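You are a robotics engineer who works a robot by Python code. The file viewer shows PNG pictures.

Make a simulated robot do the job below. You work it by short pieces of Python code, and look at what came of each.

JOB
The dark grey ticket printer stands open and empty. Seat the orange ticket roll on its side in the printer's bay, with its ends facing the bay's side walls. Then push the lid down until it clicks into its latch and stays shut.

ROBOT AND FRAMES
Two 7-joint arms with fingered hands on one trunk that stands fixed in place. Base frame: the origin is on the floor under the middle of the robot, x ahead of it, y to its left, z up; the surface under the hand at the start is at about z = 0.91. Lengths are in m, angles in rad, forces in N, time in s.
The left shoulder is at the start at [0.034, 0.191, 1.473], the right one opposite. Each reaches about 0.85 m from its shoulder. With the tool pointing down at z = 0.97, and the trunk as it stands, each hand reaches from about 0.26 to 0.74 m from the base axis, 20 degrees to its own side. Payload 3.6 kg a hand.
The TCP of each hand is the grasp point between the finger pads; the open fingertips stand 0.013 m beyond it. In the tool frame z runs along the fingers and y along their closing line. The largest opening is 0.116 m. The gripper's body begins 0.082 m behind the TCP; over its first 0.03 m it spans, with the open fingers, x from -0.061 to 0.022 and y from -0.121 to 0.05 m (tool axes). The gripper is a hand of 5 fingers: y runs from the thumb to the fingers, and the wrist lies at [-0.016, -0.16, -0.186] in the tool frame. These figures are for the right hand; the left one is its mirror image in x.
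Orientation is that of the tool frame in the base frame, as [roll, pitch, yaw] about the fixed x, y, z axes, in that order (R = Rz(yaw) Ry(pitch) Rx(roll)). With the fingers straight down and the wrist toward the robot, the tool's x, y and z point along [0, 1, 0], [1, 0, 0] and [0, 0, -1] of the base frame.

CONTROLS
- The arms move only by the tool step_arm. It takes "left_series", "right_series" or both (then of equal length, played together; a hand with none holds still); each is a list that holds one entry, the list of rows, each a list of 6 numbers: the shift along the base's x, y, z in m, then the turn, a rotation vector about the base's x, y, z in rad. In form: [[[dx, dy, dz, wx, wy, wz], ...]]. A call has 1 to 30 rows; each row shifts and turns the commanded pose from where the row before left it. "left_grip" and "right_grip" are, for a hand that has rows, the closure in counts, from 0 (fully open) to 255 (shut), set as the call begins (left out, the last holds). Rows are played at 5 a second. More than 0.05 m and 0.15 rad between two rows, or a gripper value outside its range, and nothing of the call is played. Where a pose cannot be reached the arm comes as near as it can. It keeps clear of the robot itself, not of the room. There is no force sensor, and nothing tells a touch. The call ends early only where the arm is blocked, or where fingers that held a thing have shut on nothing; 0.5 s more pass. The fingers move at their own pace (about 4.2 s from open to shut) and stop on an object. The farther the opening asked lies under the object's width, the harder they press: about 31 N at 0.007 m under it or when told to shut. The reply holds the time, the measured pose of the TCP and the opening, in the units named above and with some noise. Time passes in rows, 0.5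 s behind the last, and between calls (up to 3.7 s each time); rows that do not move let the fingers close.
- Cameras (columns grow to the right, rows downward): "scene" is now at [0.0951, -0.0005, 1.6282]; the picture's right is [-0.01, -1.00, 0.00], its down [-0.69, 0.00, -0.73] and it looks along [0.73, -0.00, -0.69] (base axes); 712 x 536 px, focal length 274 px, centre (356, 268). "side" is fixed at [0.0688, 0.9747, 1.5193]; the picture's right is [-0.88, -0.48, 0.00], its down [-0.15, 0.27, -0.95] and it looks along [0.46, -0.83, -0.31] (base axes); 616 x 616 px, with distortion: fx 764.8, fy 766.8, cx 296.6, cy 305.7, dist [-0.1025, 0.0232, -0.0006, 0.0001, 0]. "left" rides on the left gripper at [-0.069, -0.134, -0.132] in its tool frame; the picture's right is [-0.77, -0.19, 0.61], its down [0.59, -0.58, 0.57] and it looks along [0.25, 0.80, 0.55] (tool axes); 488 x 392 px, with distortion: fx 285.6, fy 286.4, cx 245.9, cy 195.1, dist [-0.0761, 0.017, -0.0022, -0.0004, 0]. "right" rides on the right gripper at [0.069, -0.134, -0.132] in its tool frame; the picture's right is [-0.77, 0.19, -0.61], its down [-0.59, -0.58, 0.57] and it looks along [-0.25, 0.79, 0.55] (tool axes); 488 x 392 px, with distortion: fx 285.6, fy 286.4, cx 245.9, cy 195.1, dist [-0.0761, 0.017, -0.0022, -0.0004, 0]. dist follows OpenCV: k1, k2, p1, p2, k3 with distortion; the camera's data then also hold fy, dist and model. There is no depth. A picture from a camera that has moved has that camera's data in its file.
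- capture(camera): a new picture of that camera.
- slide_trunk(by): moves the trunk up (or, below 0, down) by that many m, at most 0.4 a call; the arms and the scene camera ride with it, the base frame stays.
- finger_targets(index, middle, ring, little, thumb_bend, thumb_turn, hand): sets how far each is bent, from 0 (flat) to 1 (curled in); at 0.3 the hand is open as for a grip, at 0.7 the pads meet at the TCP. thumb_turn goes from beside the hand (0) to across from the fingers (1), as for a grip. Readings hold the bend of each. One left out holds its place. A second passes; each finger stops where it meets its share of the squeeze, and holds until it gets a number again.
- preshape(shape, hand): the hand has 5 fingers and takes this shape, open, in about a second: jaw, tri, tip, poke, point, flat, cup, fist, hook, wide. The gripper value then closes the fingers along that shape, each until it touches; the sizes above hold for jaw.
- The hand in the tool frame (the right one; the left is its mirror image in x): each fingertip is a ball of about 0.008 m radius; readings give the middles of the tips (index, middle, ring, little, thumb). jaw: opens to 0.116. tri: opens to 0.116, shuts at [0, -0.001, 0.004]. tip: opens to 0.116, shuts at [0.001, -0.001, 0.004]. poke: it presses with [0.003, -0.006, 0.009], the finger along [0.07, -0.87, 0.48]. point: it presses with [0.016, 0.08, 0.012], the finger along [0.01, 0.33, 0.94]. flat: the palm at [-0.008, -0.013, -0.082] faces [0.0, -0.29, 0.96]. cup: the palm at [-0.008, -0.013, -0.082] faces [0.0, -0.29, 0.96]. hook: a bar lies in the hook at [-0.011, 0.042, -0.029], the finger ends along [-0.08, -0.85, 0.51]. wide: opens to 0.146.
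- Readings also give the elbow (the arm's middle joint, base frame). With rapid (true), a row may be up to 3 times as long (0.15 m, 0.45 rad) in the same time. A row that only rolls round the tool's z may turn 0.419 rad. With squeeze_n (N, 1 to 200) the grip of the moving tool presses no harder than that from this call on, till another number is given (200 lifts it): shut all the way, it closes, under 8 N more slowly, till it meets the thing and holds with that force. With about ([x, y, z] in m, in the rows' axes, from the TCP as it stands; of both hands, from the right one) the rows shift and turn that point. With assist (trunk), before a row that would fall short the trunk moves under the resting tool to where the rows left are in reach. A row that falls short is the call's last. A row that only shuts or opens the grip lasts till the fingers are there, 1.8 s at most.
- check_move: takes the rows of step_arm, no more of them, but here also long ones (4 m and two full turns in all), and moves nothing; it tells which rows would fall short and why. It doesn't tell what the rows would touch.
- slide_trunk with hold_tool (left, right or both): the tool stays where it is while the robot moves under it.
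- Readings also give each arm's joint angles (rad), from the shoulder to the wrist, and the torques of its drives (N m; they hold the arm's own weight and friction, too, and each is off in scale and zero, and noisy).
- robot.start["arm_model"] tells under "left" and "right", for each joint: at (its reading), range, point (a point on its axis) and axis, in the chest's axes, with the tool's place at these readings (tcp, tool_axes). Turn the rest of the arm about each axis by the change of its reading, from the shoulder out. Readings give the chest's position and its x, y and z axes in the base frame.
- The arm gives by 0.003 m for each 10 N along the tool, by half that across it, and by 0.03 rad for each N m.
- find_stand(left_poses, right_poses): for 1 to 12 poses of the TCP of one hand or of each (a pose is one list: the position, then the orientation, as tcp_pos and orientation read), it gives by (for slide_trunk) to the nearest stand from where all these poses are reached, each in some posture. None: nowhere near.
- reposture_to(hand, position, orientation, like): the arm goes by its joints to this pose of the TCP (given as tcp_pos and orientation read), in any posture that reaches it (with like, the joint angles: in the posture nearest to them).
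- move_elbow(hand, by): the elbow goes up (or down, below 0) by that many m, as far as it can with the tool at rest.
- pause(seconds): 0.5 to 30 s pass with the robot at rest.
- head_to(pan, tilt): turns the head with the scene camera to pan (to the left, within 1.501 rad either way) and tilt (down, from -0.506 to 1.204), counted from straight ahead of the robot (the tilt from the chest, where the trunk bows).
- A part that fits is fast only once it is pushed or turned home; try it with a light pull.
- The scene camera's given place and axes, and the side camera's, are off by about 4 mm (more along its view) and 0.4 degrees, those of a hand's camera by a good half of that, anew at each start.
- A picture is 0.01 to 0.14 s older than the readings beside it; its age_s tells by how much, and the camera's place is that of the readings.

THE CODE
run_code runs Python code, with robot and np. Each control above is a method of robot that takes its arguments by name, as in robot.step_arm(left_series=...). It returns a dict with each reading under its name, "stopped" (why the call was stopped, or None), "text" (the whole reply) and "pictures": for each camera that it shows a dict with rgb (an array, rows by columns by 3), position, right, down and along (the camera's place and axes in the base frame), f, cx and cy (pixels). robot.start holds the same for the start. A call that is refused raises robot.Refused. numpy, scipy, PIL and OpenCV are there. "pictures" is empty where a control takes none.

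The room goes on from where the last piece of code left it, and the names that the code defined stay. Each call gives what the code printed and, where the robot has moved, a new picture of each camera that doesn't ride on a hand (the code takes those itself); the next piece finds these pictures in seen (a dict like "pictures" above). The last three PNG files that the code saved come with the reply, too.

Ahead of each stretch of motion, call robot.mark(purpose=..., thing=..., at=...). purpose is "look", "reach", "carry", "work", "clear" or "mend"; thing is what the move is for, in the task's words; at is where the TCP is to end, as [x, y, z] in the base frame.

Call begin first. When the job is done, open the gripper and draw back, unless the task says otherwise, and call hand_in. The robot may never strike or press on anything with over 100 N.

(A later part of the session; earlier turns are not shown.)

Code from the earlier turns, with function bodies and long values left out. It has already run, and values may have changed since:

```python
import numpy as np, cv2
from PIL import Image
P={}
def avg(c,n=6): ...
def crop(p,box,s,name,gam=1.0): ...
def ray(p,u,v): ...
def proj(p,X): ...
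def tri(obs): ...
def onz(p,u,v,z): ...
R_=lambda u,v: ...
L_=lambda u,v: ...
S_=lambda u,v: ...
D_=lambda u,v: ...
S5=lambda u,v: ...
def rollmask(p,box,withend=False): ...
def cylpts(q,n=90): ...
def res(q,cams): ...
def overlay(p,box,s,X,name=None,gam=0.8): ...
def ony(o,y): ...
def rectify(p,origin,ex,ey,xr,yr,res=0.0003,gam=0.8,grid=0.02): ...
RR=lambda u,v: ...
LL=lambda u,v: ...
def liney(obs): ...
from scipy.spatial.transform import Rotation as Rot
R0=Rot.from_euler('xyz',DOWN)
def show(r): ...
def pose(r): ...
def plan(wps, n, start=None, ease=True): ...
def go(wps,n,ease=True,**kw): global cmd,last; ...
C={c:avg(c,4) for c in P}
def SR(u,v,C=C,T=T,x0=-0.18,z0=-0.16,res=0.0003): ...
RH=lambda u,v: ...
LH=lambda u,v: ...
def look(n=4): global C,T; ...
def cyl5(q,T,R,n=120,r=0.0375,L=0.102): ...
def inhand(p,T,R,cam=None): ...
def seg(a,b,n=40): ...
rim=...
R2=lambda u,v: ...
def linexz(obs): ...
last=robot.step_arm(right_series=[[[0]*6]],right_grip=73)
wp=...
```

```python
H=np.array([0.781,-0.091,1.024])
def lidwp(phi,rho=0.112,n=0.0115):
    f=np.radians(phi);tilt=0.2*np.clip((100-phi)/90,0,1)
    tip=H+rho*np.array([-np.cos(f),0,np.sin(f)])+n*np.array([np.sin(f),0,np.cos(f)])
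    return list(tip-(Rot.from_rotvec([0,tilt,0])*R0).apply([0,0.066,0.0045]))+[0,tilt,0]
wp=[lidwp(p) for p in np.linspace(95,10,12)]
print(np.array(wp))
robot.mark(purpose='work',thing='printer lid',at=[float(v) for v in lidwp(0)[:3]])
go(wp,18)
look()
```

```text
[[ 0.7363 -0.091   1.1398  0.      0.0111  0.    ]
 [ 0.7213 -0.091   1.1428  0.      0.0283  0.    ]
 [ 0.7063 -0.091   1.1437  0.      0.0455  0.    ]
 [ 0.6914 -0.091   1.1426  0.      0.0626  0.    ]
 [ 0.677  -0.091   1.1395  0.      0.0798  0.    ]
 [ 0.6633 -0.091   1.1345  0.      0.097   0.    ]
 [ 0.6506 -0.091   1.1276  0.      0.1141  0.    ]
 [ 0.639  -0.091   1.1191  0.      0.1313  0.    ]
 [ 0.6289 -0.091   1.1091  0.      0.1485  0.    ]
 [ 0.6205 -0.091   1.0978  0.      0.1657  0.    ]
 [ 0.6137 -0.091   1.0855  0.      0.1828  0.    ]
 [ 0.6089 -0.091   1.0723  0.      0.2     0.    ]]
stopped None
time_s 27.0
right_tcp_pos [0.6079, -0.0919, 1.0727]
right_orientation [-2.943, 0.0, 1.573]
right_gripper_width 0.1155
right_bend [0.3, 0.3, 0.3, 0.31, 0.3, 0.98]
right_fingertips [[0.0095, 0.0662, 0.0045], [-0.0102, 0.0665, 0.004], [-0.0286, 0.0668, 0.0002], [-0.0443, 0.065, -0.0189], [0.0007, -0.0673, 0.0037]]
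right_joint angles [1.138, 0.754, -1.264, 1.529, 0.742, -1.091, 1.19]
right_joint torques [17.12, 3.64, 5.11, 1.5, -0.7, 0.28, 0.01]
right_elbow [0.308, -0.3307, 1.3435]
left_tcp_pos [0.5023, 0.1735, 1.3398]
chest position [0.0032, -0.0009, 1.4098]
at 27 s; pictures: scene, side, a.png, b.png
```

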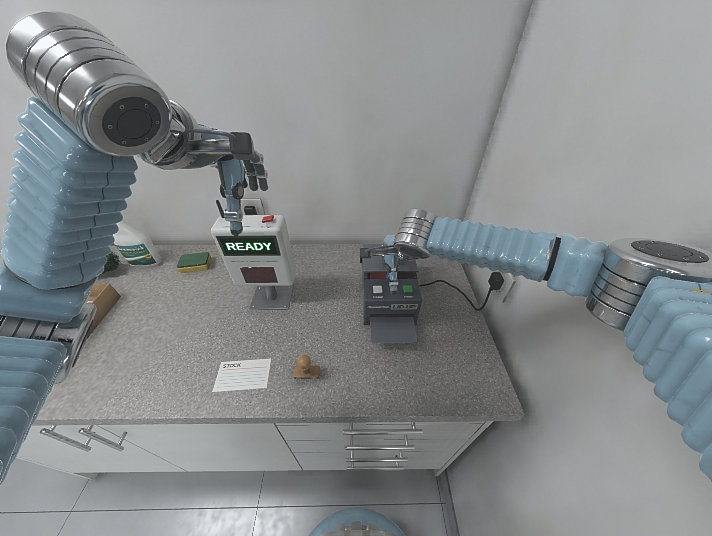

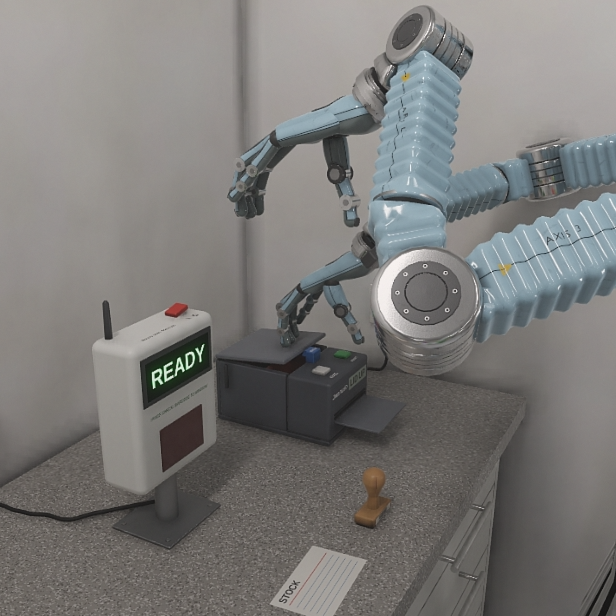

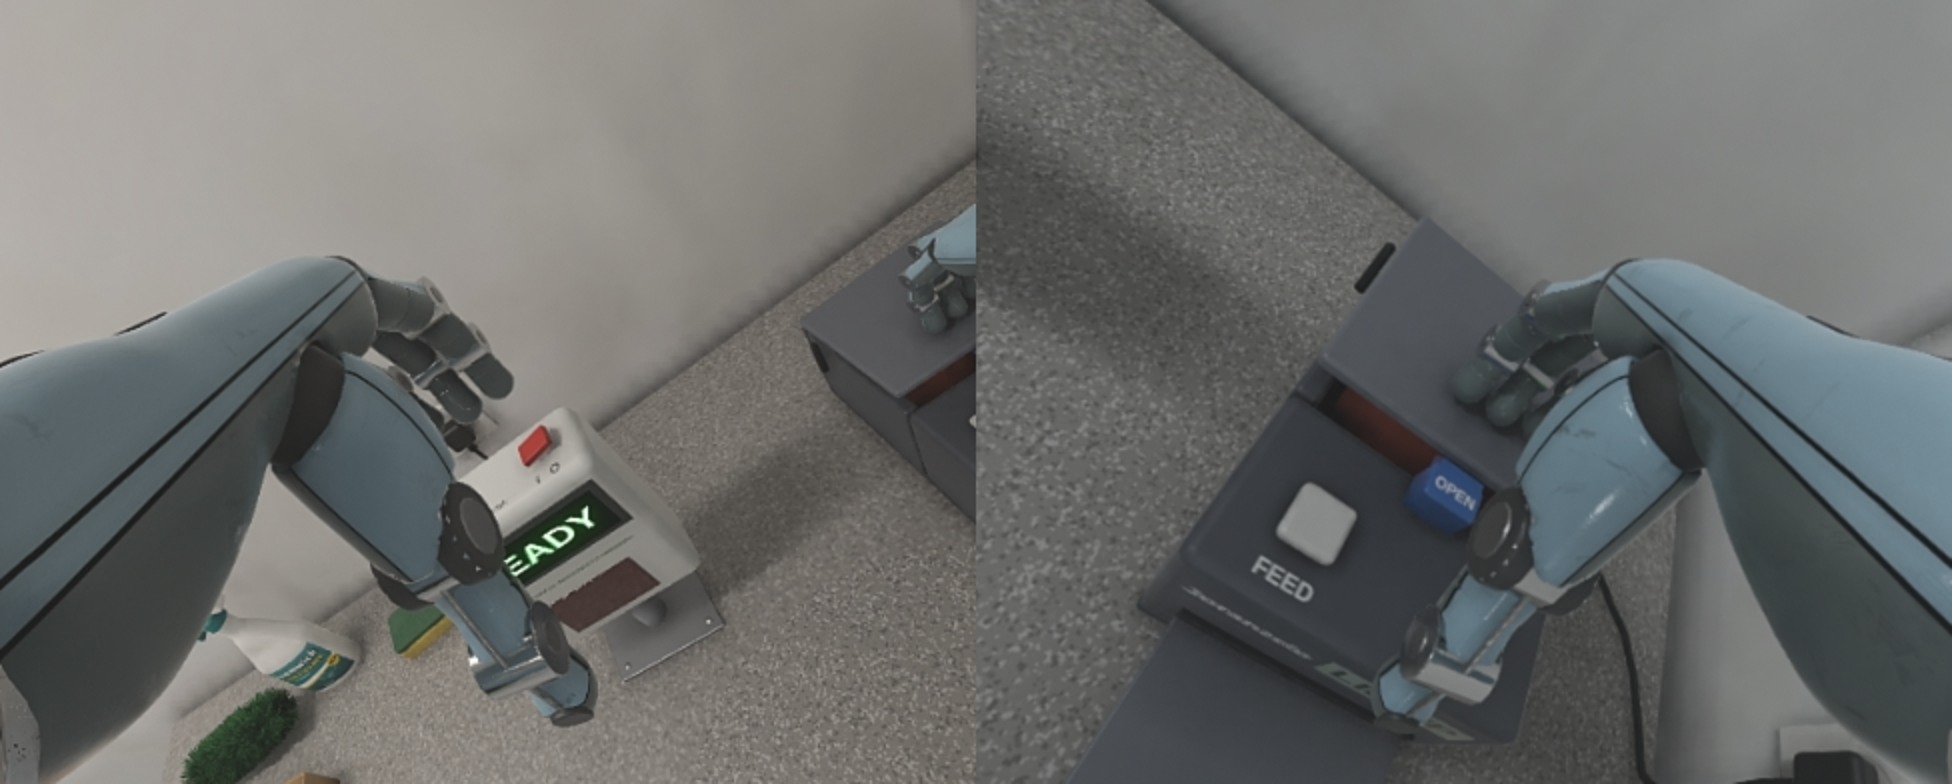

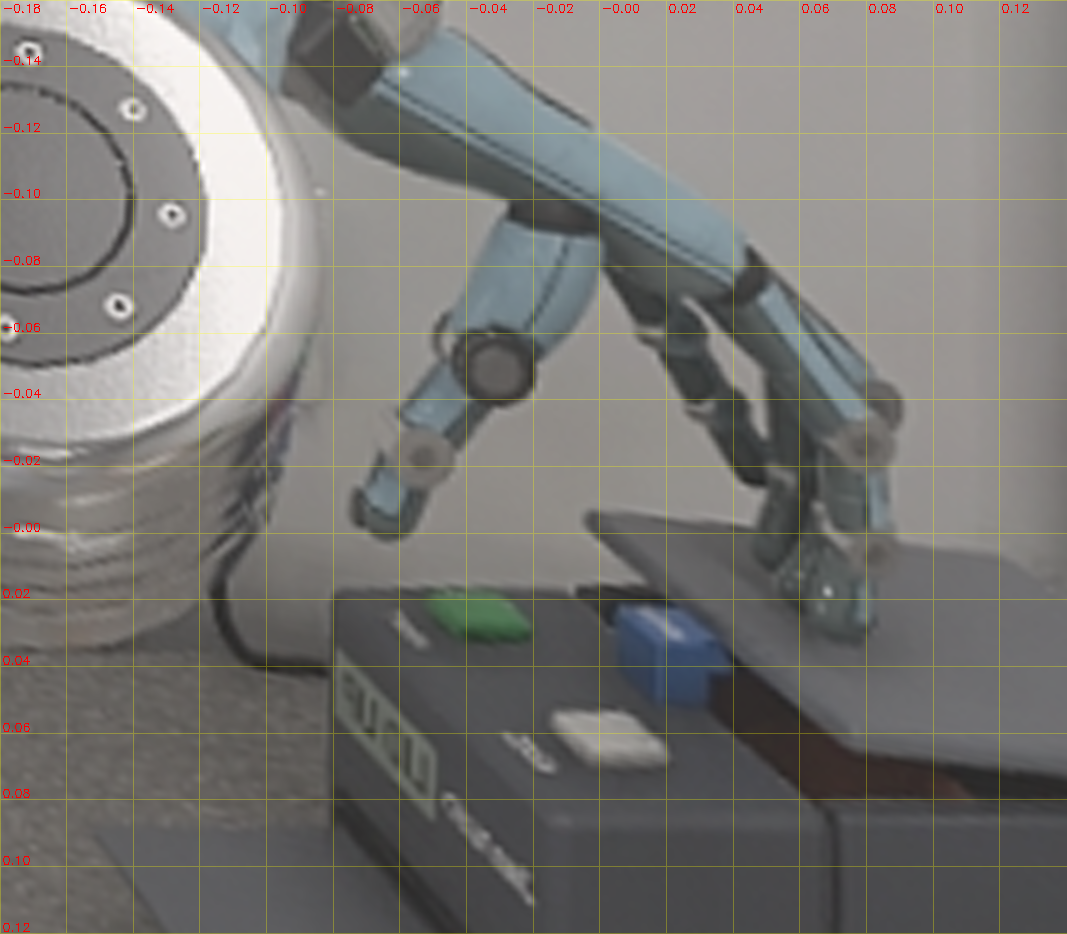

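```python
robot.mark(purpose='work',thing='printer lid',at=[0.605,-0.091,1.05])
go([[0.605,-0.091,1.0495,0,0.2,0]],6)
look()
Image.fromarray(rectify(C['side'],[0,-0.09,0],[1,0,0],[0,0,-1],(0.52,0.72),(-1.08,-0.97),res=0.00015,gam=0.6,grid=0.01)).save('c.png')
```

```text
stopped None
time_s 28.7
right_tcp_pos [0.6051, -0.0928, 1.057]
right_orientation [-2.975, 0.001, 1.57]
right_gripper_width 0.1148
right_bend [0.3, 0.31, 0.3, 0.31, 0.3, 0.98]
right_fingertips [[0.0095, 0.0662, 0.0045], [-0.0097, 0.0645, 0.0039], [-0.0286, 0.0668, 0.0002], [-0.0443, 0.065, -0.0189], [0.0007, -0.0673, 0.0037]]
right_joint angles [1.101, 0.742, -1.271, 1.531, 0.661, -1.07, 1.23]
right_joint torques [8.96, 2.26, 0.74, 1.66, 0.8, -0.2, 0.04]
right_elbow [0.3049, -0.331, 1.3325]
left_tcp_pos [0.5006, 0.1741, 1.3409]
chest position [0.001, 0.0, 1.4107]
at 29 s; pictures: scene, side, a.png, b.png, c.png
```

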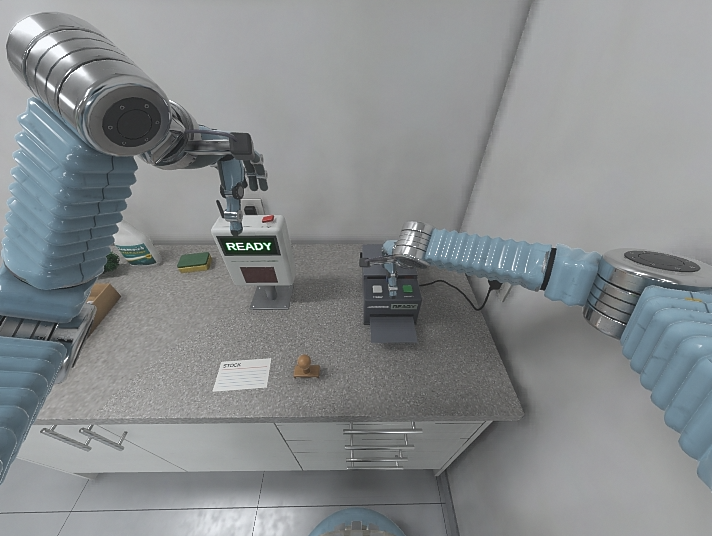

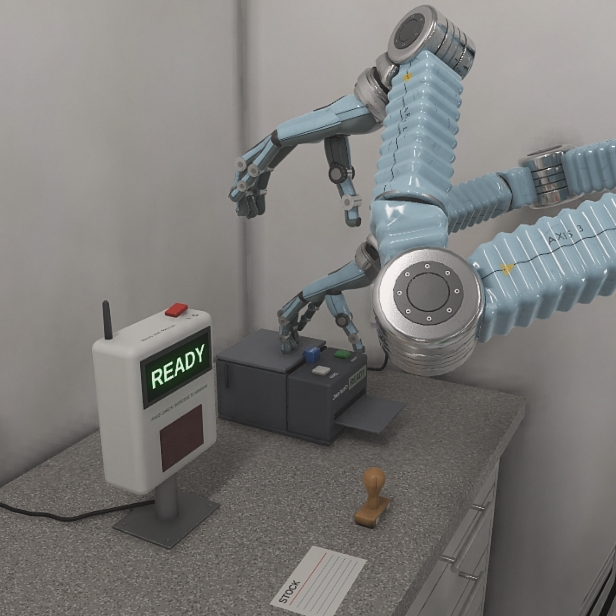

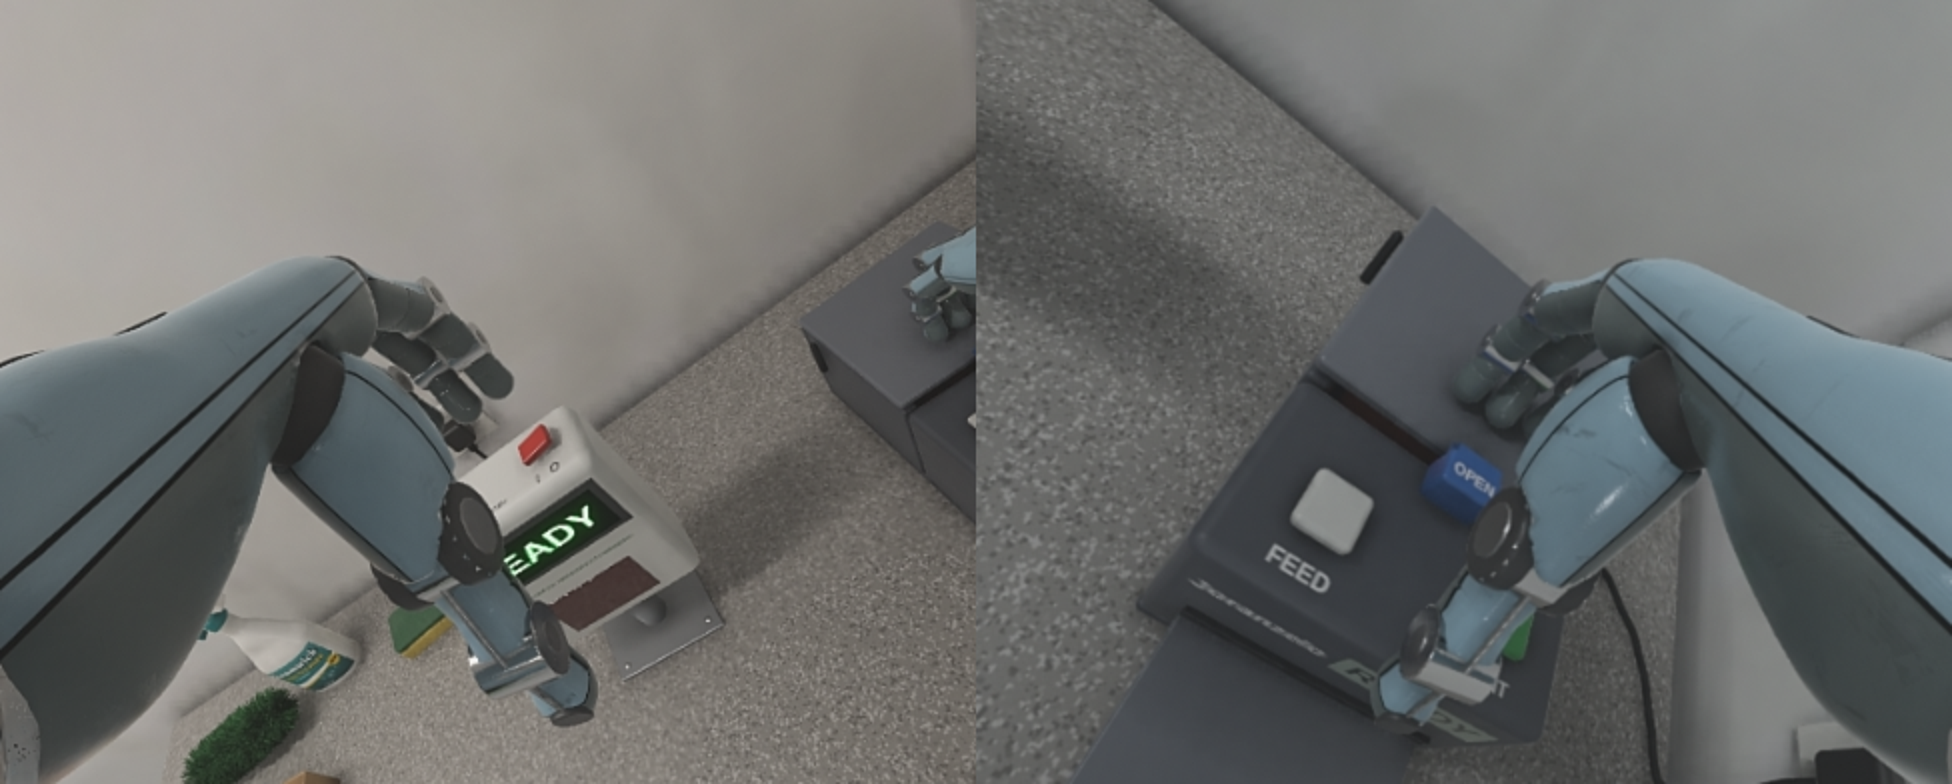

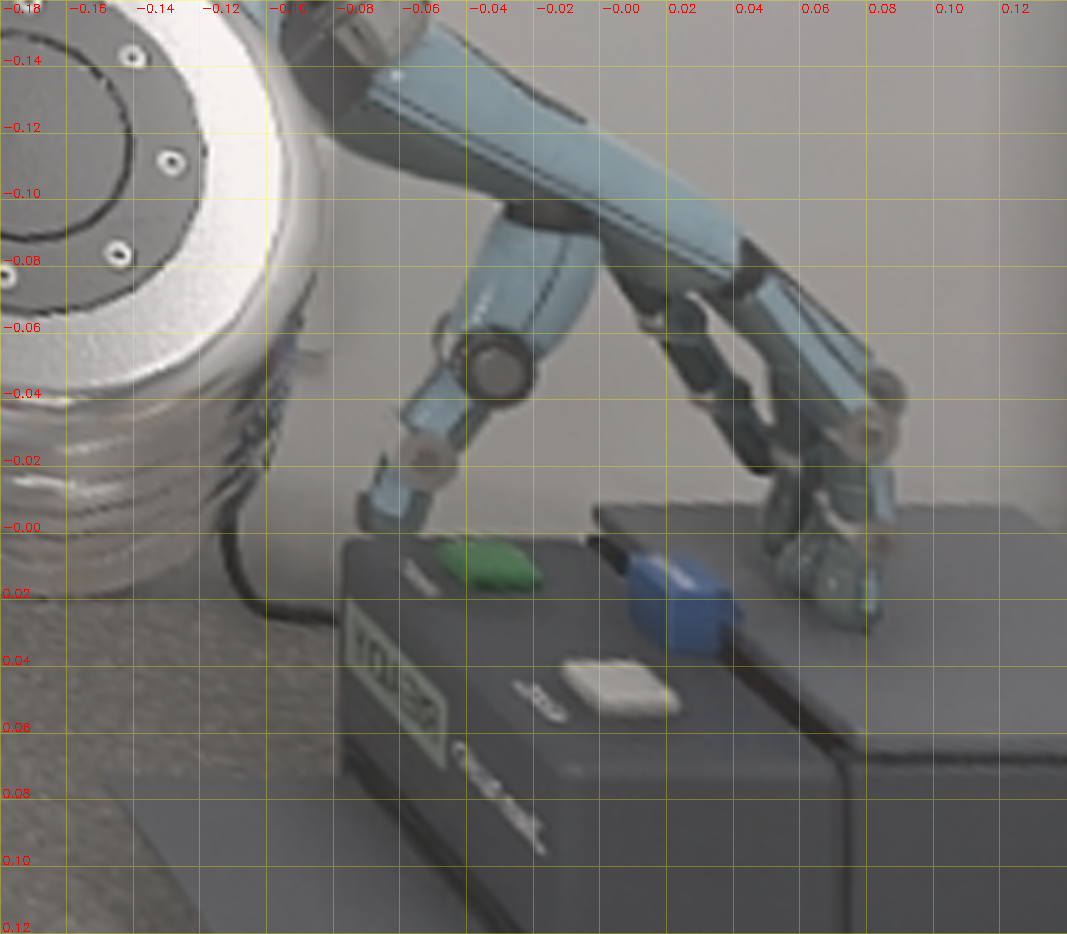

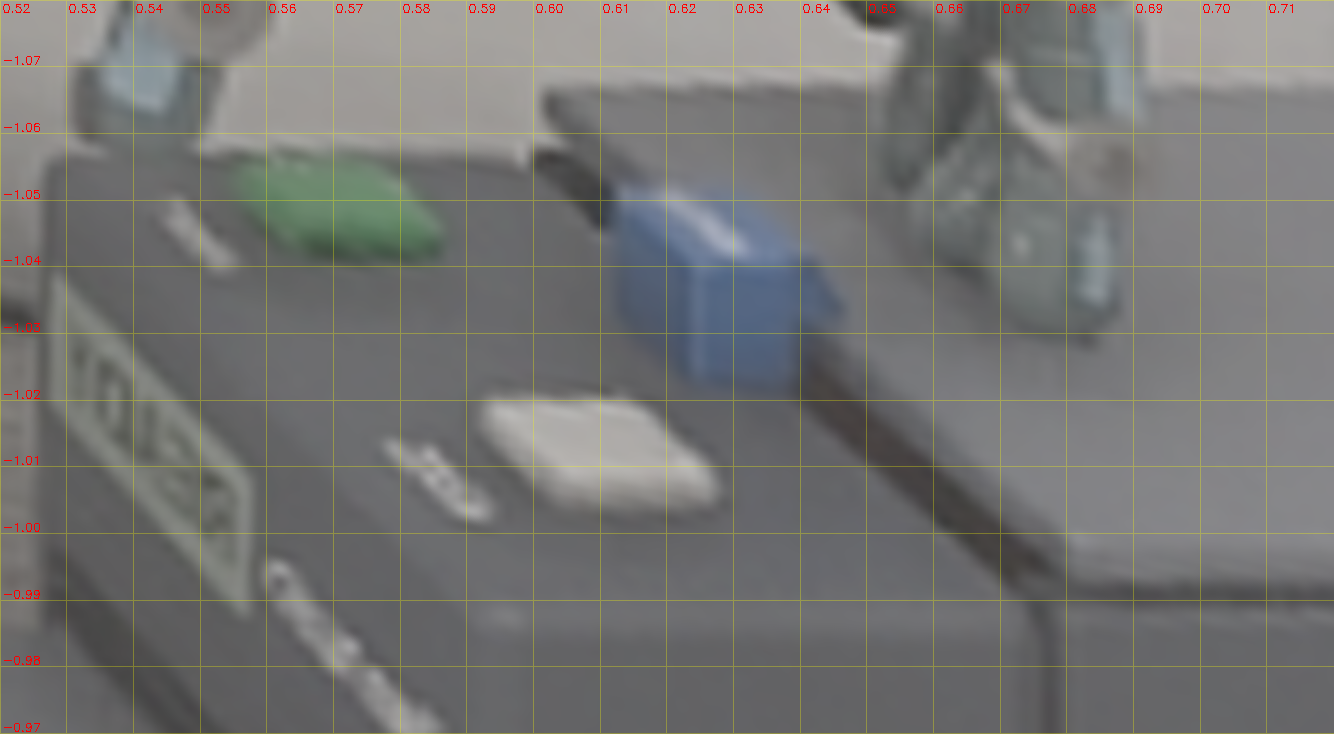

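```python
robot.mark(purpose='clear',thing='printer lid',at=[0.55,-0.17,1.2])
go([[0.602,-0.095,1.11,0,0.17,0],[0.55,-0.17,1.2,0,0.05,0]],10)
look()
crop(C['side'],(190,290,420,460),5,'b.png',0.7)
Image.fromarray(rectify(C['side'],[0,-0.09,0],[1,0,0],[0,0,-1],(0.52,0.72),(-1.08,-0.97),res=0.00015,gam=0.6,grid=0.01)).save('c.png')
```

```text
stopped stopped in row 6 (right hand): the arm was blocked; the commanded pose is now the measured one
time_s 30.4
right_tcp_pos [0.5966, -0.1011, 1.1277]
right_orientation [-2.991, -0.001, 1.576]
right_gripper_width 0.1158
right_bend [0.3, 0.3, 0.3, 0.31, 0.3, 0.98]
right_fingertips [[0.0095, 0.0662, 0.0045], [-0.0101, 0.0656, 0.0048], [-0.0286, 0.0668, 0.0002], [-0.0443, 0.065, -0.0189], [0.0007, -0.0673, 0.0037]]
right_joint angles [1.178, 0.86, -1.223, 1.703, 0.752, -1.173, 1.225]
right_joint torques [17.99, 6.63, 7.26, 1.55, -1.12, 0.59, 0.0]
right_elbow [0.3009, -0.3506, 1.3701]
left_tcp_pos [0.503, 0.1744, 1.3403]
chest position [0.0019, -0.0002, 1.4114]
at 30 s; pictures: scene, side, a.png, b.png, c.png
```

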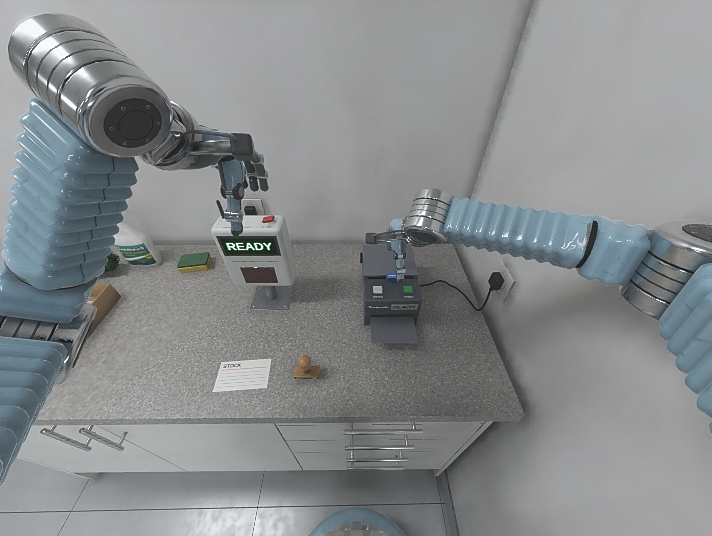

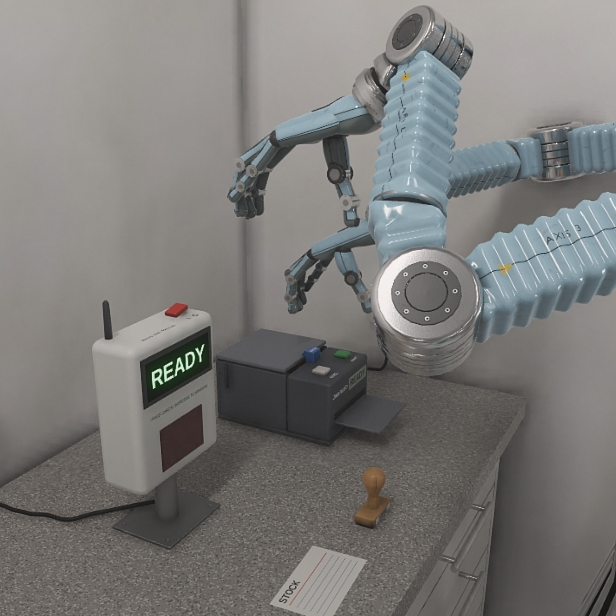

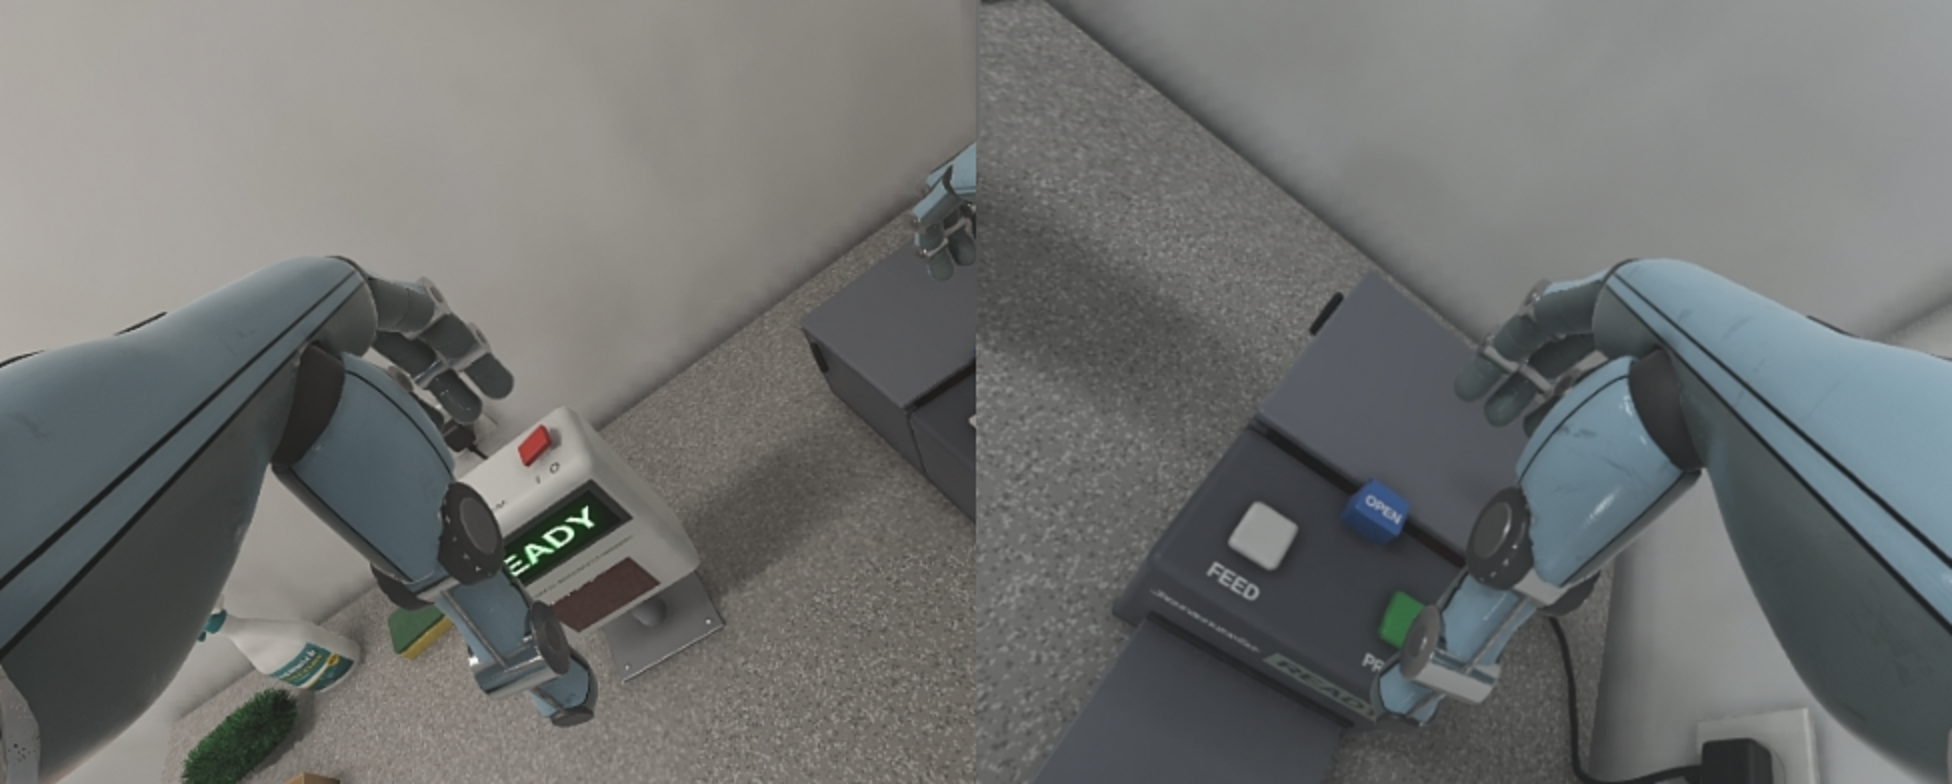

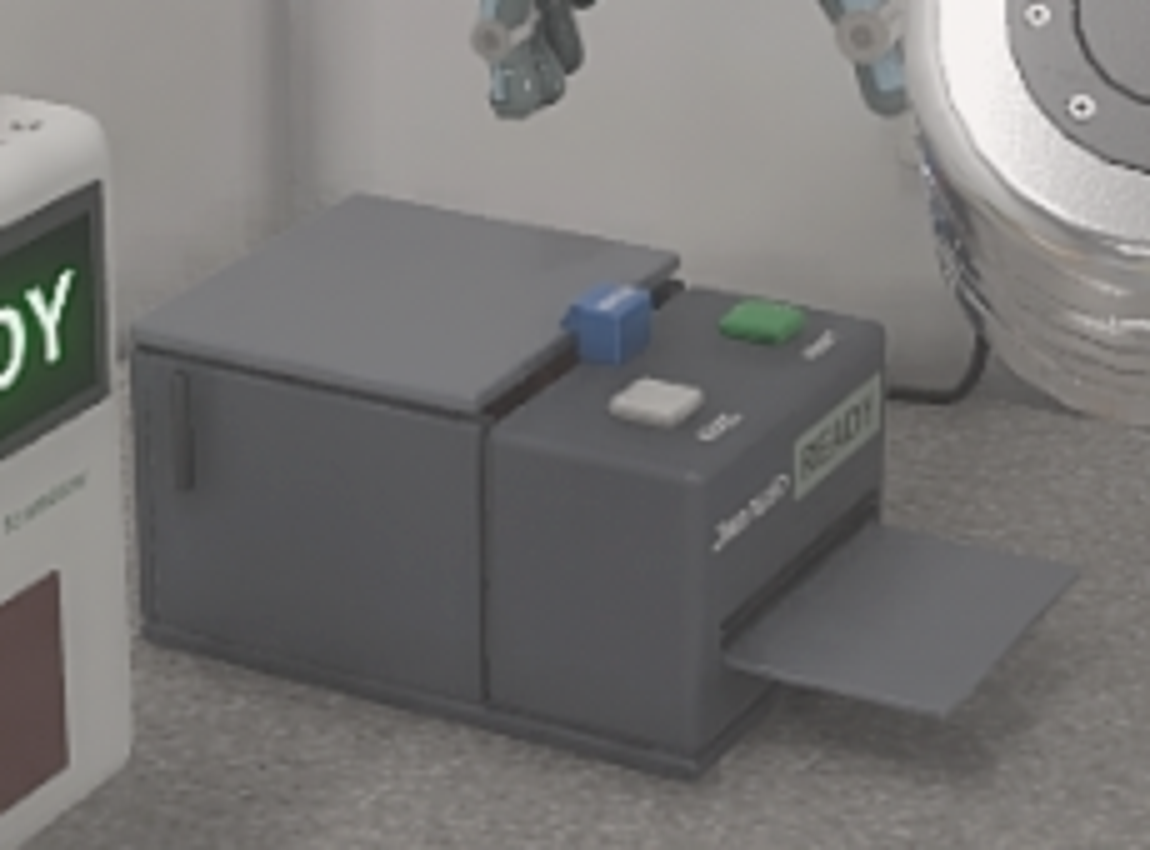

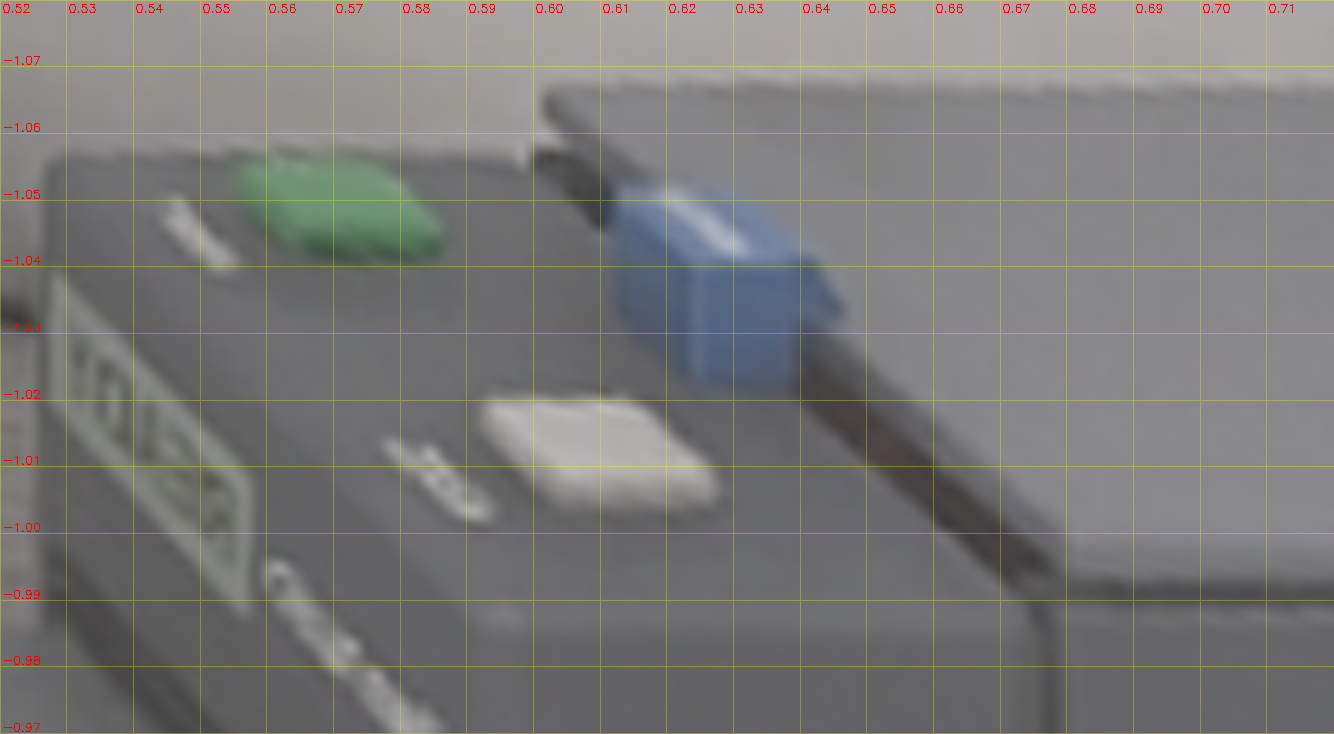

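```python
crop(C['side'],(480,90,616,220),7,'a.png',0.9)
crop(P['side'],(355,270,420,345),10,'b.png',0.9)
crop(P['scene'],(465,260,525,330),10,'c.png',0.9)
print(tri([(P['side'],(370.8,284)),(C['right'],((1698-976)/2,722/2)),(P['scene'],(491,272))]))
print(tri([(P['side'],(369.8,322.5)),(P['scene'],(481.5,294))]))
# elbow swivel circle
sh=np.array(last['chest position'])+[0.031,-0.1915,0.0035];T,Rm=pose(last);wr=T+Rm.apply([-0.016,-0.16,-0.186]);el=np.array(last['right_elbow'])
ax=(wr-sh)/np.linalg.norm(wr-sh)
for a in np.linspace(-0.6,0.6,7): print(round(a,2),sh+Rot.from_rotvec(ax*a).apply(el-sh))
```

```text
(array([ 0.6378, -0.3639,  1.0733]), [array([1.2, 7.6]), array([34.7, -4.8]), array([-8. ,  6.4])])
(array([ 0.6482, -0.3863,  0.9982]), [array([0.8, 0.7]), array([-0.1, -0.8])])
-0.6 [ 0.3152 -0.3136  1.4824]
-0.4 [ 0.3121 -0.3333  1.4475]
-0.2 [ 0.3073 -0.3458  1.4095]
0.0 [ 0.3009 -0.3506  1.3701]
0.2 [ 0.2932 -0.3475  1.3307]
0.4 [ 0.2844 -0.3365  1.293 ]
0.6 [ 0.275  -0.3182  1.2584]
at 30 s; pictures: a.png, b.png, c.png
```

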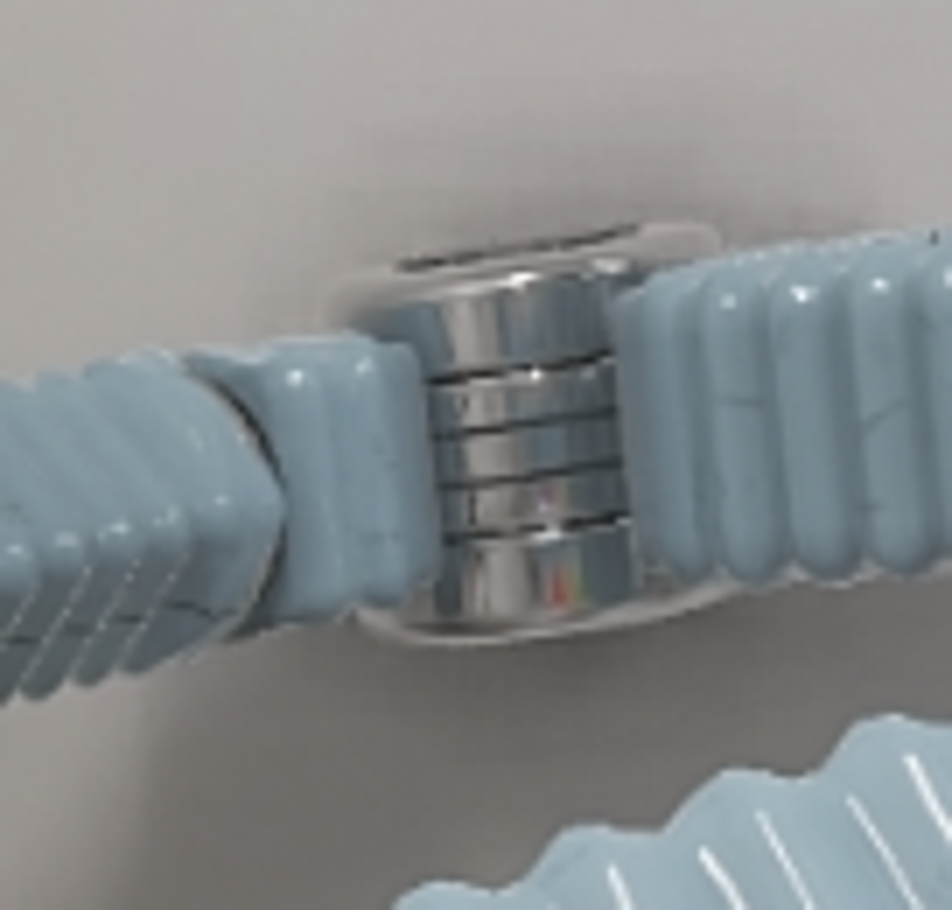

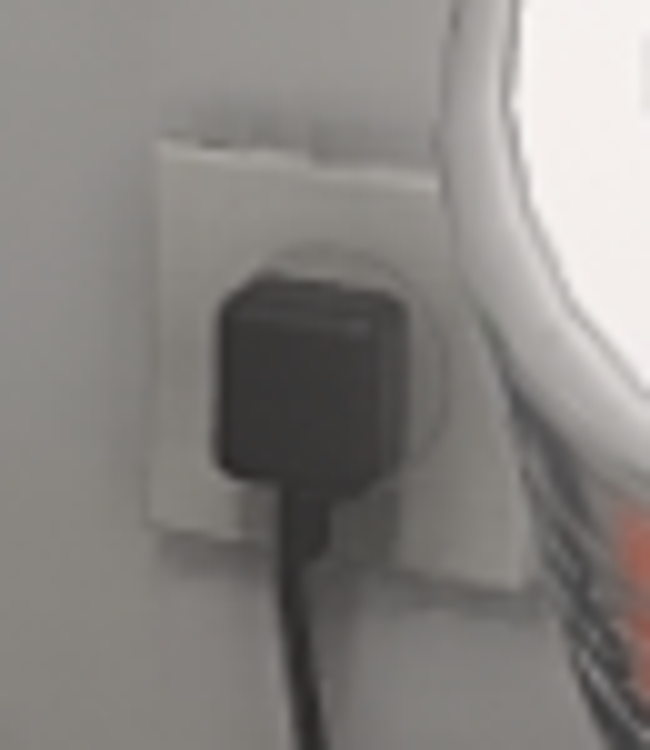

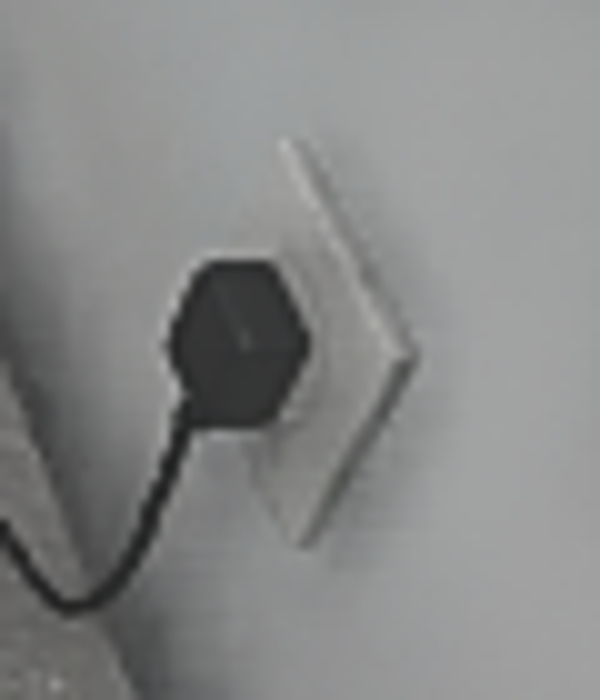

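```python
robot.mark(purpose='mend',thing='right elbow away from the wall, hand clear of the printer',at=[0.60,-0.045,1.165])
go([[0.60,-0.045,1.165,0,0.15,0]],7)
look()
crop(C['side'],(190,290,420,460),5,'b.png',0.7)
```

```text
stopped None
time_s 32.2
right_tcp_pos [0.6, -0.0452, 1.1656]
right_orientation [-2.987, -0.001, 1.567]
right_gripper_width 0.1158
right_bend [0.3, 0.3, 0.3, 0.31, 0.3, 0.98]
right_fingertips [[0.0095, 0.0662, 0.0045], [-0.0101, 0.0656, 0.0048], [-0.0286, 0.0668, 0.0002], [-0.0443, 0.065, -0.0189], [0.0007, -0.0673, 0.0037]]
right_joint angles [1.276, 0.735, -1.194, 1.655, 0.789, -1.3, 1.251]
right_joint torques [18.95, 4.5, 7.35, 1.99, -1.18, 0.33, 0.02]
right_elbow [0.3239, -0.315, 1.3811]
left_tcp_pos [0.5027, 0.1735, 1.3406]
chest position [0.0022, -0.0006, 1.4114]
at 32 s; pictures: scene, side, a.png, b.png
```

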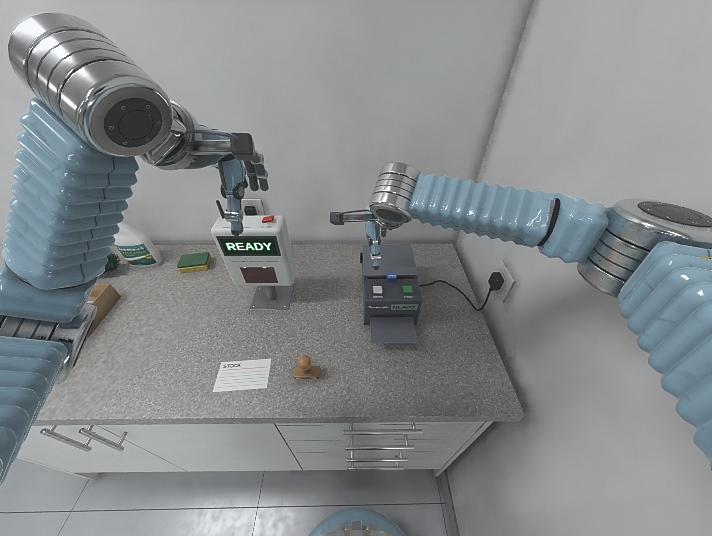

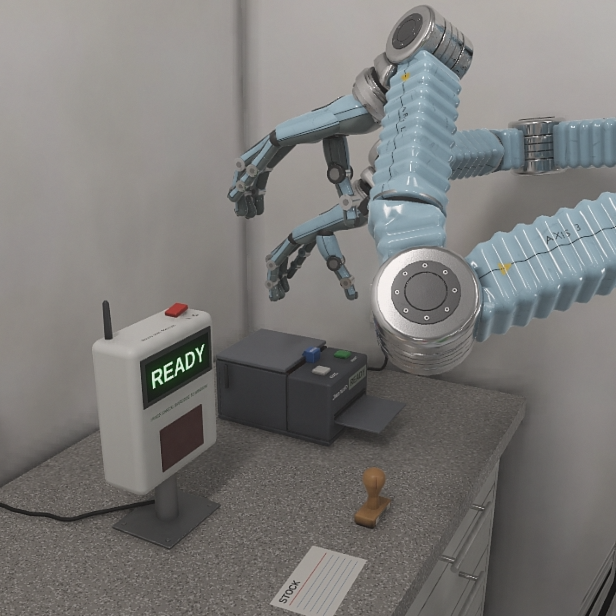

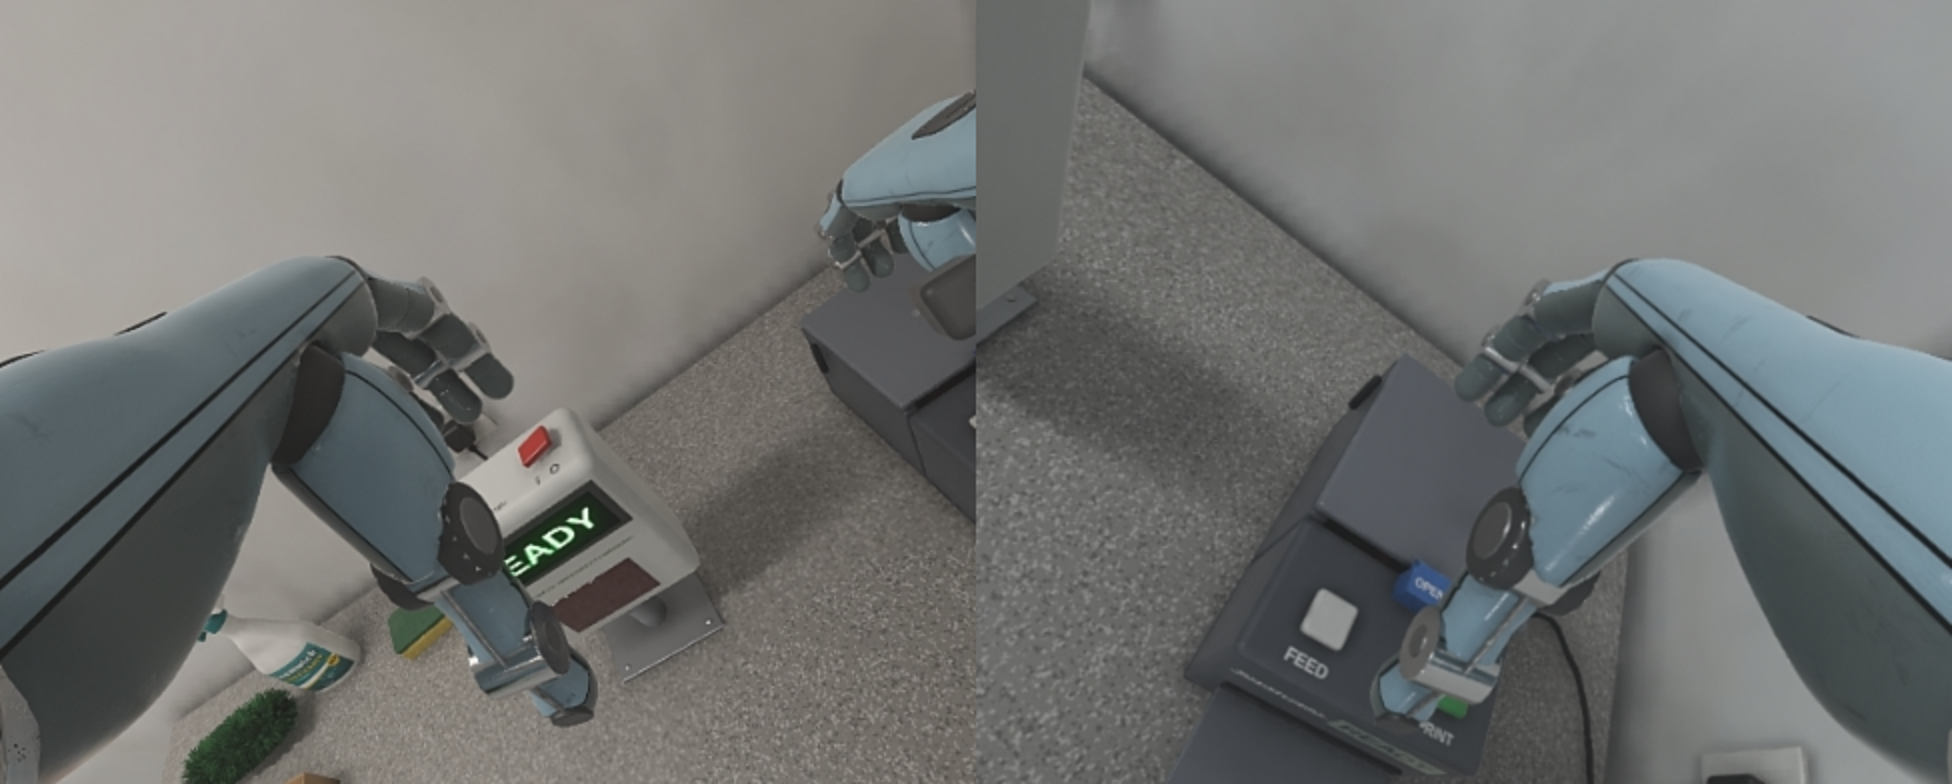

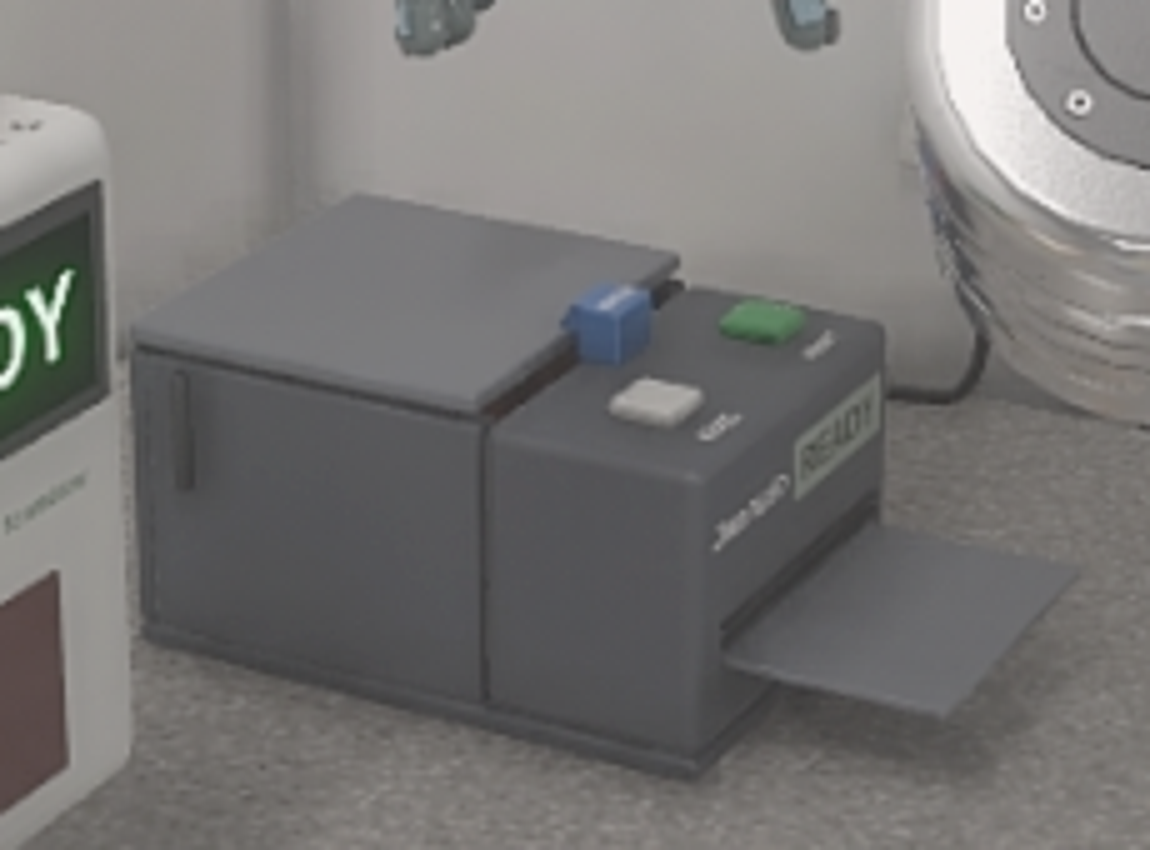

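Request:
hand_in()

```text
Handed in.
```

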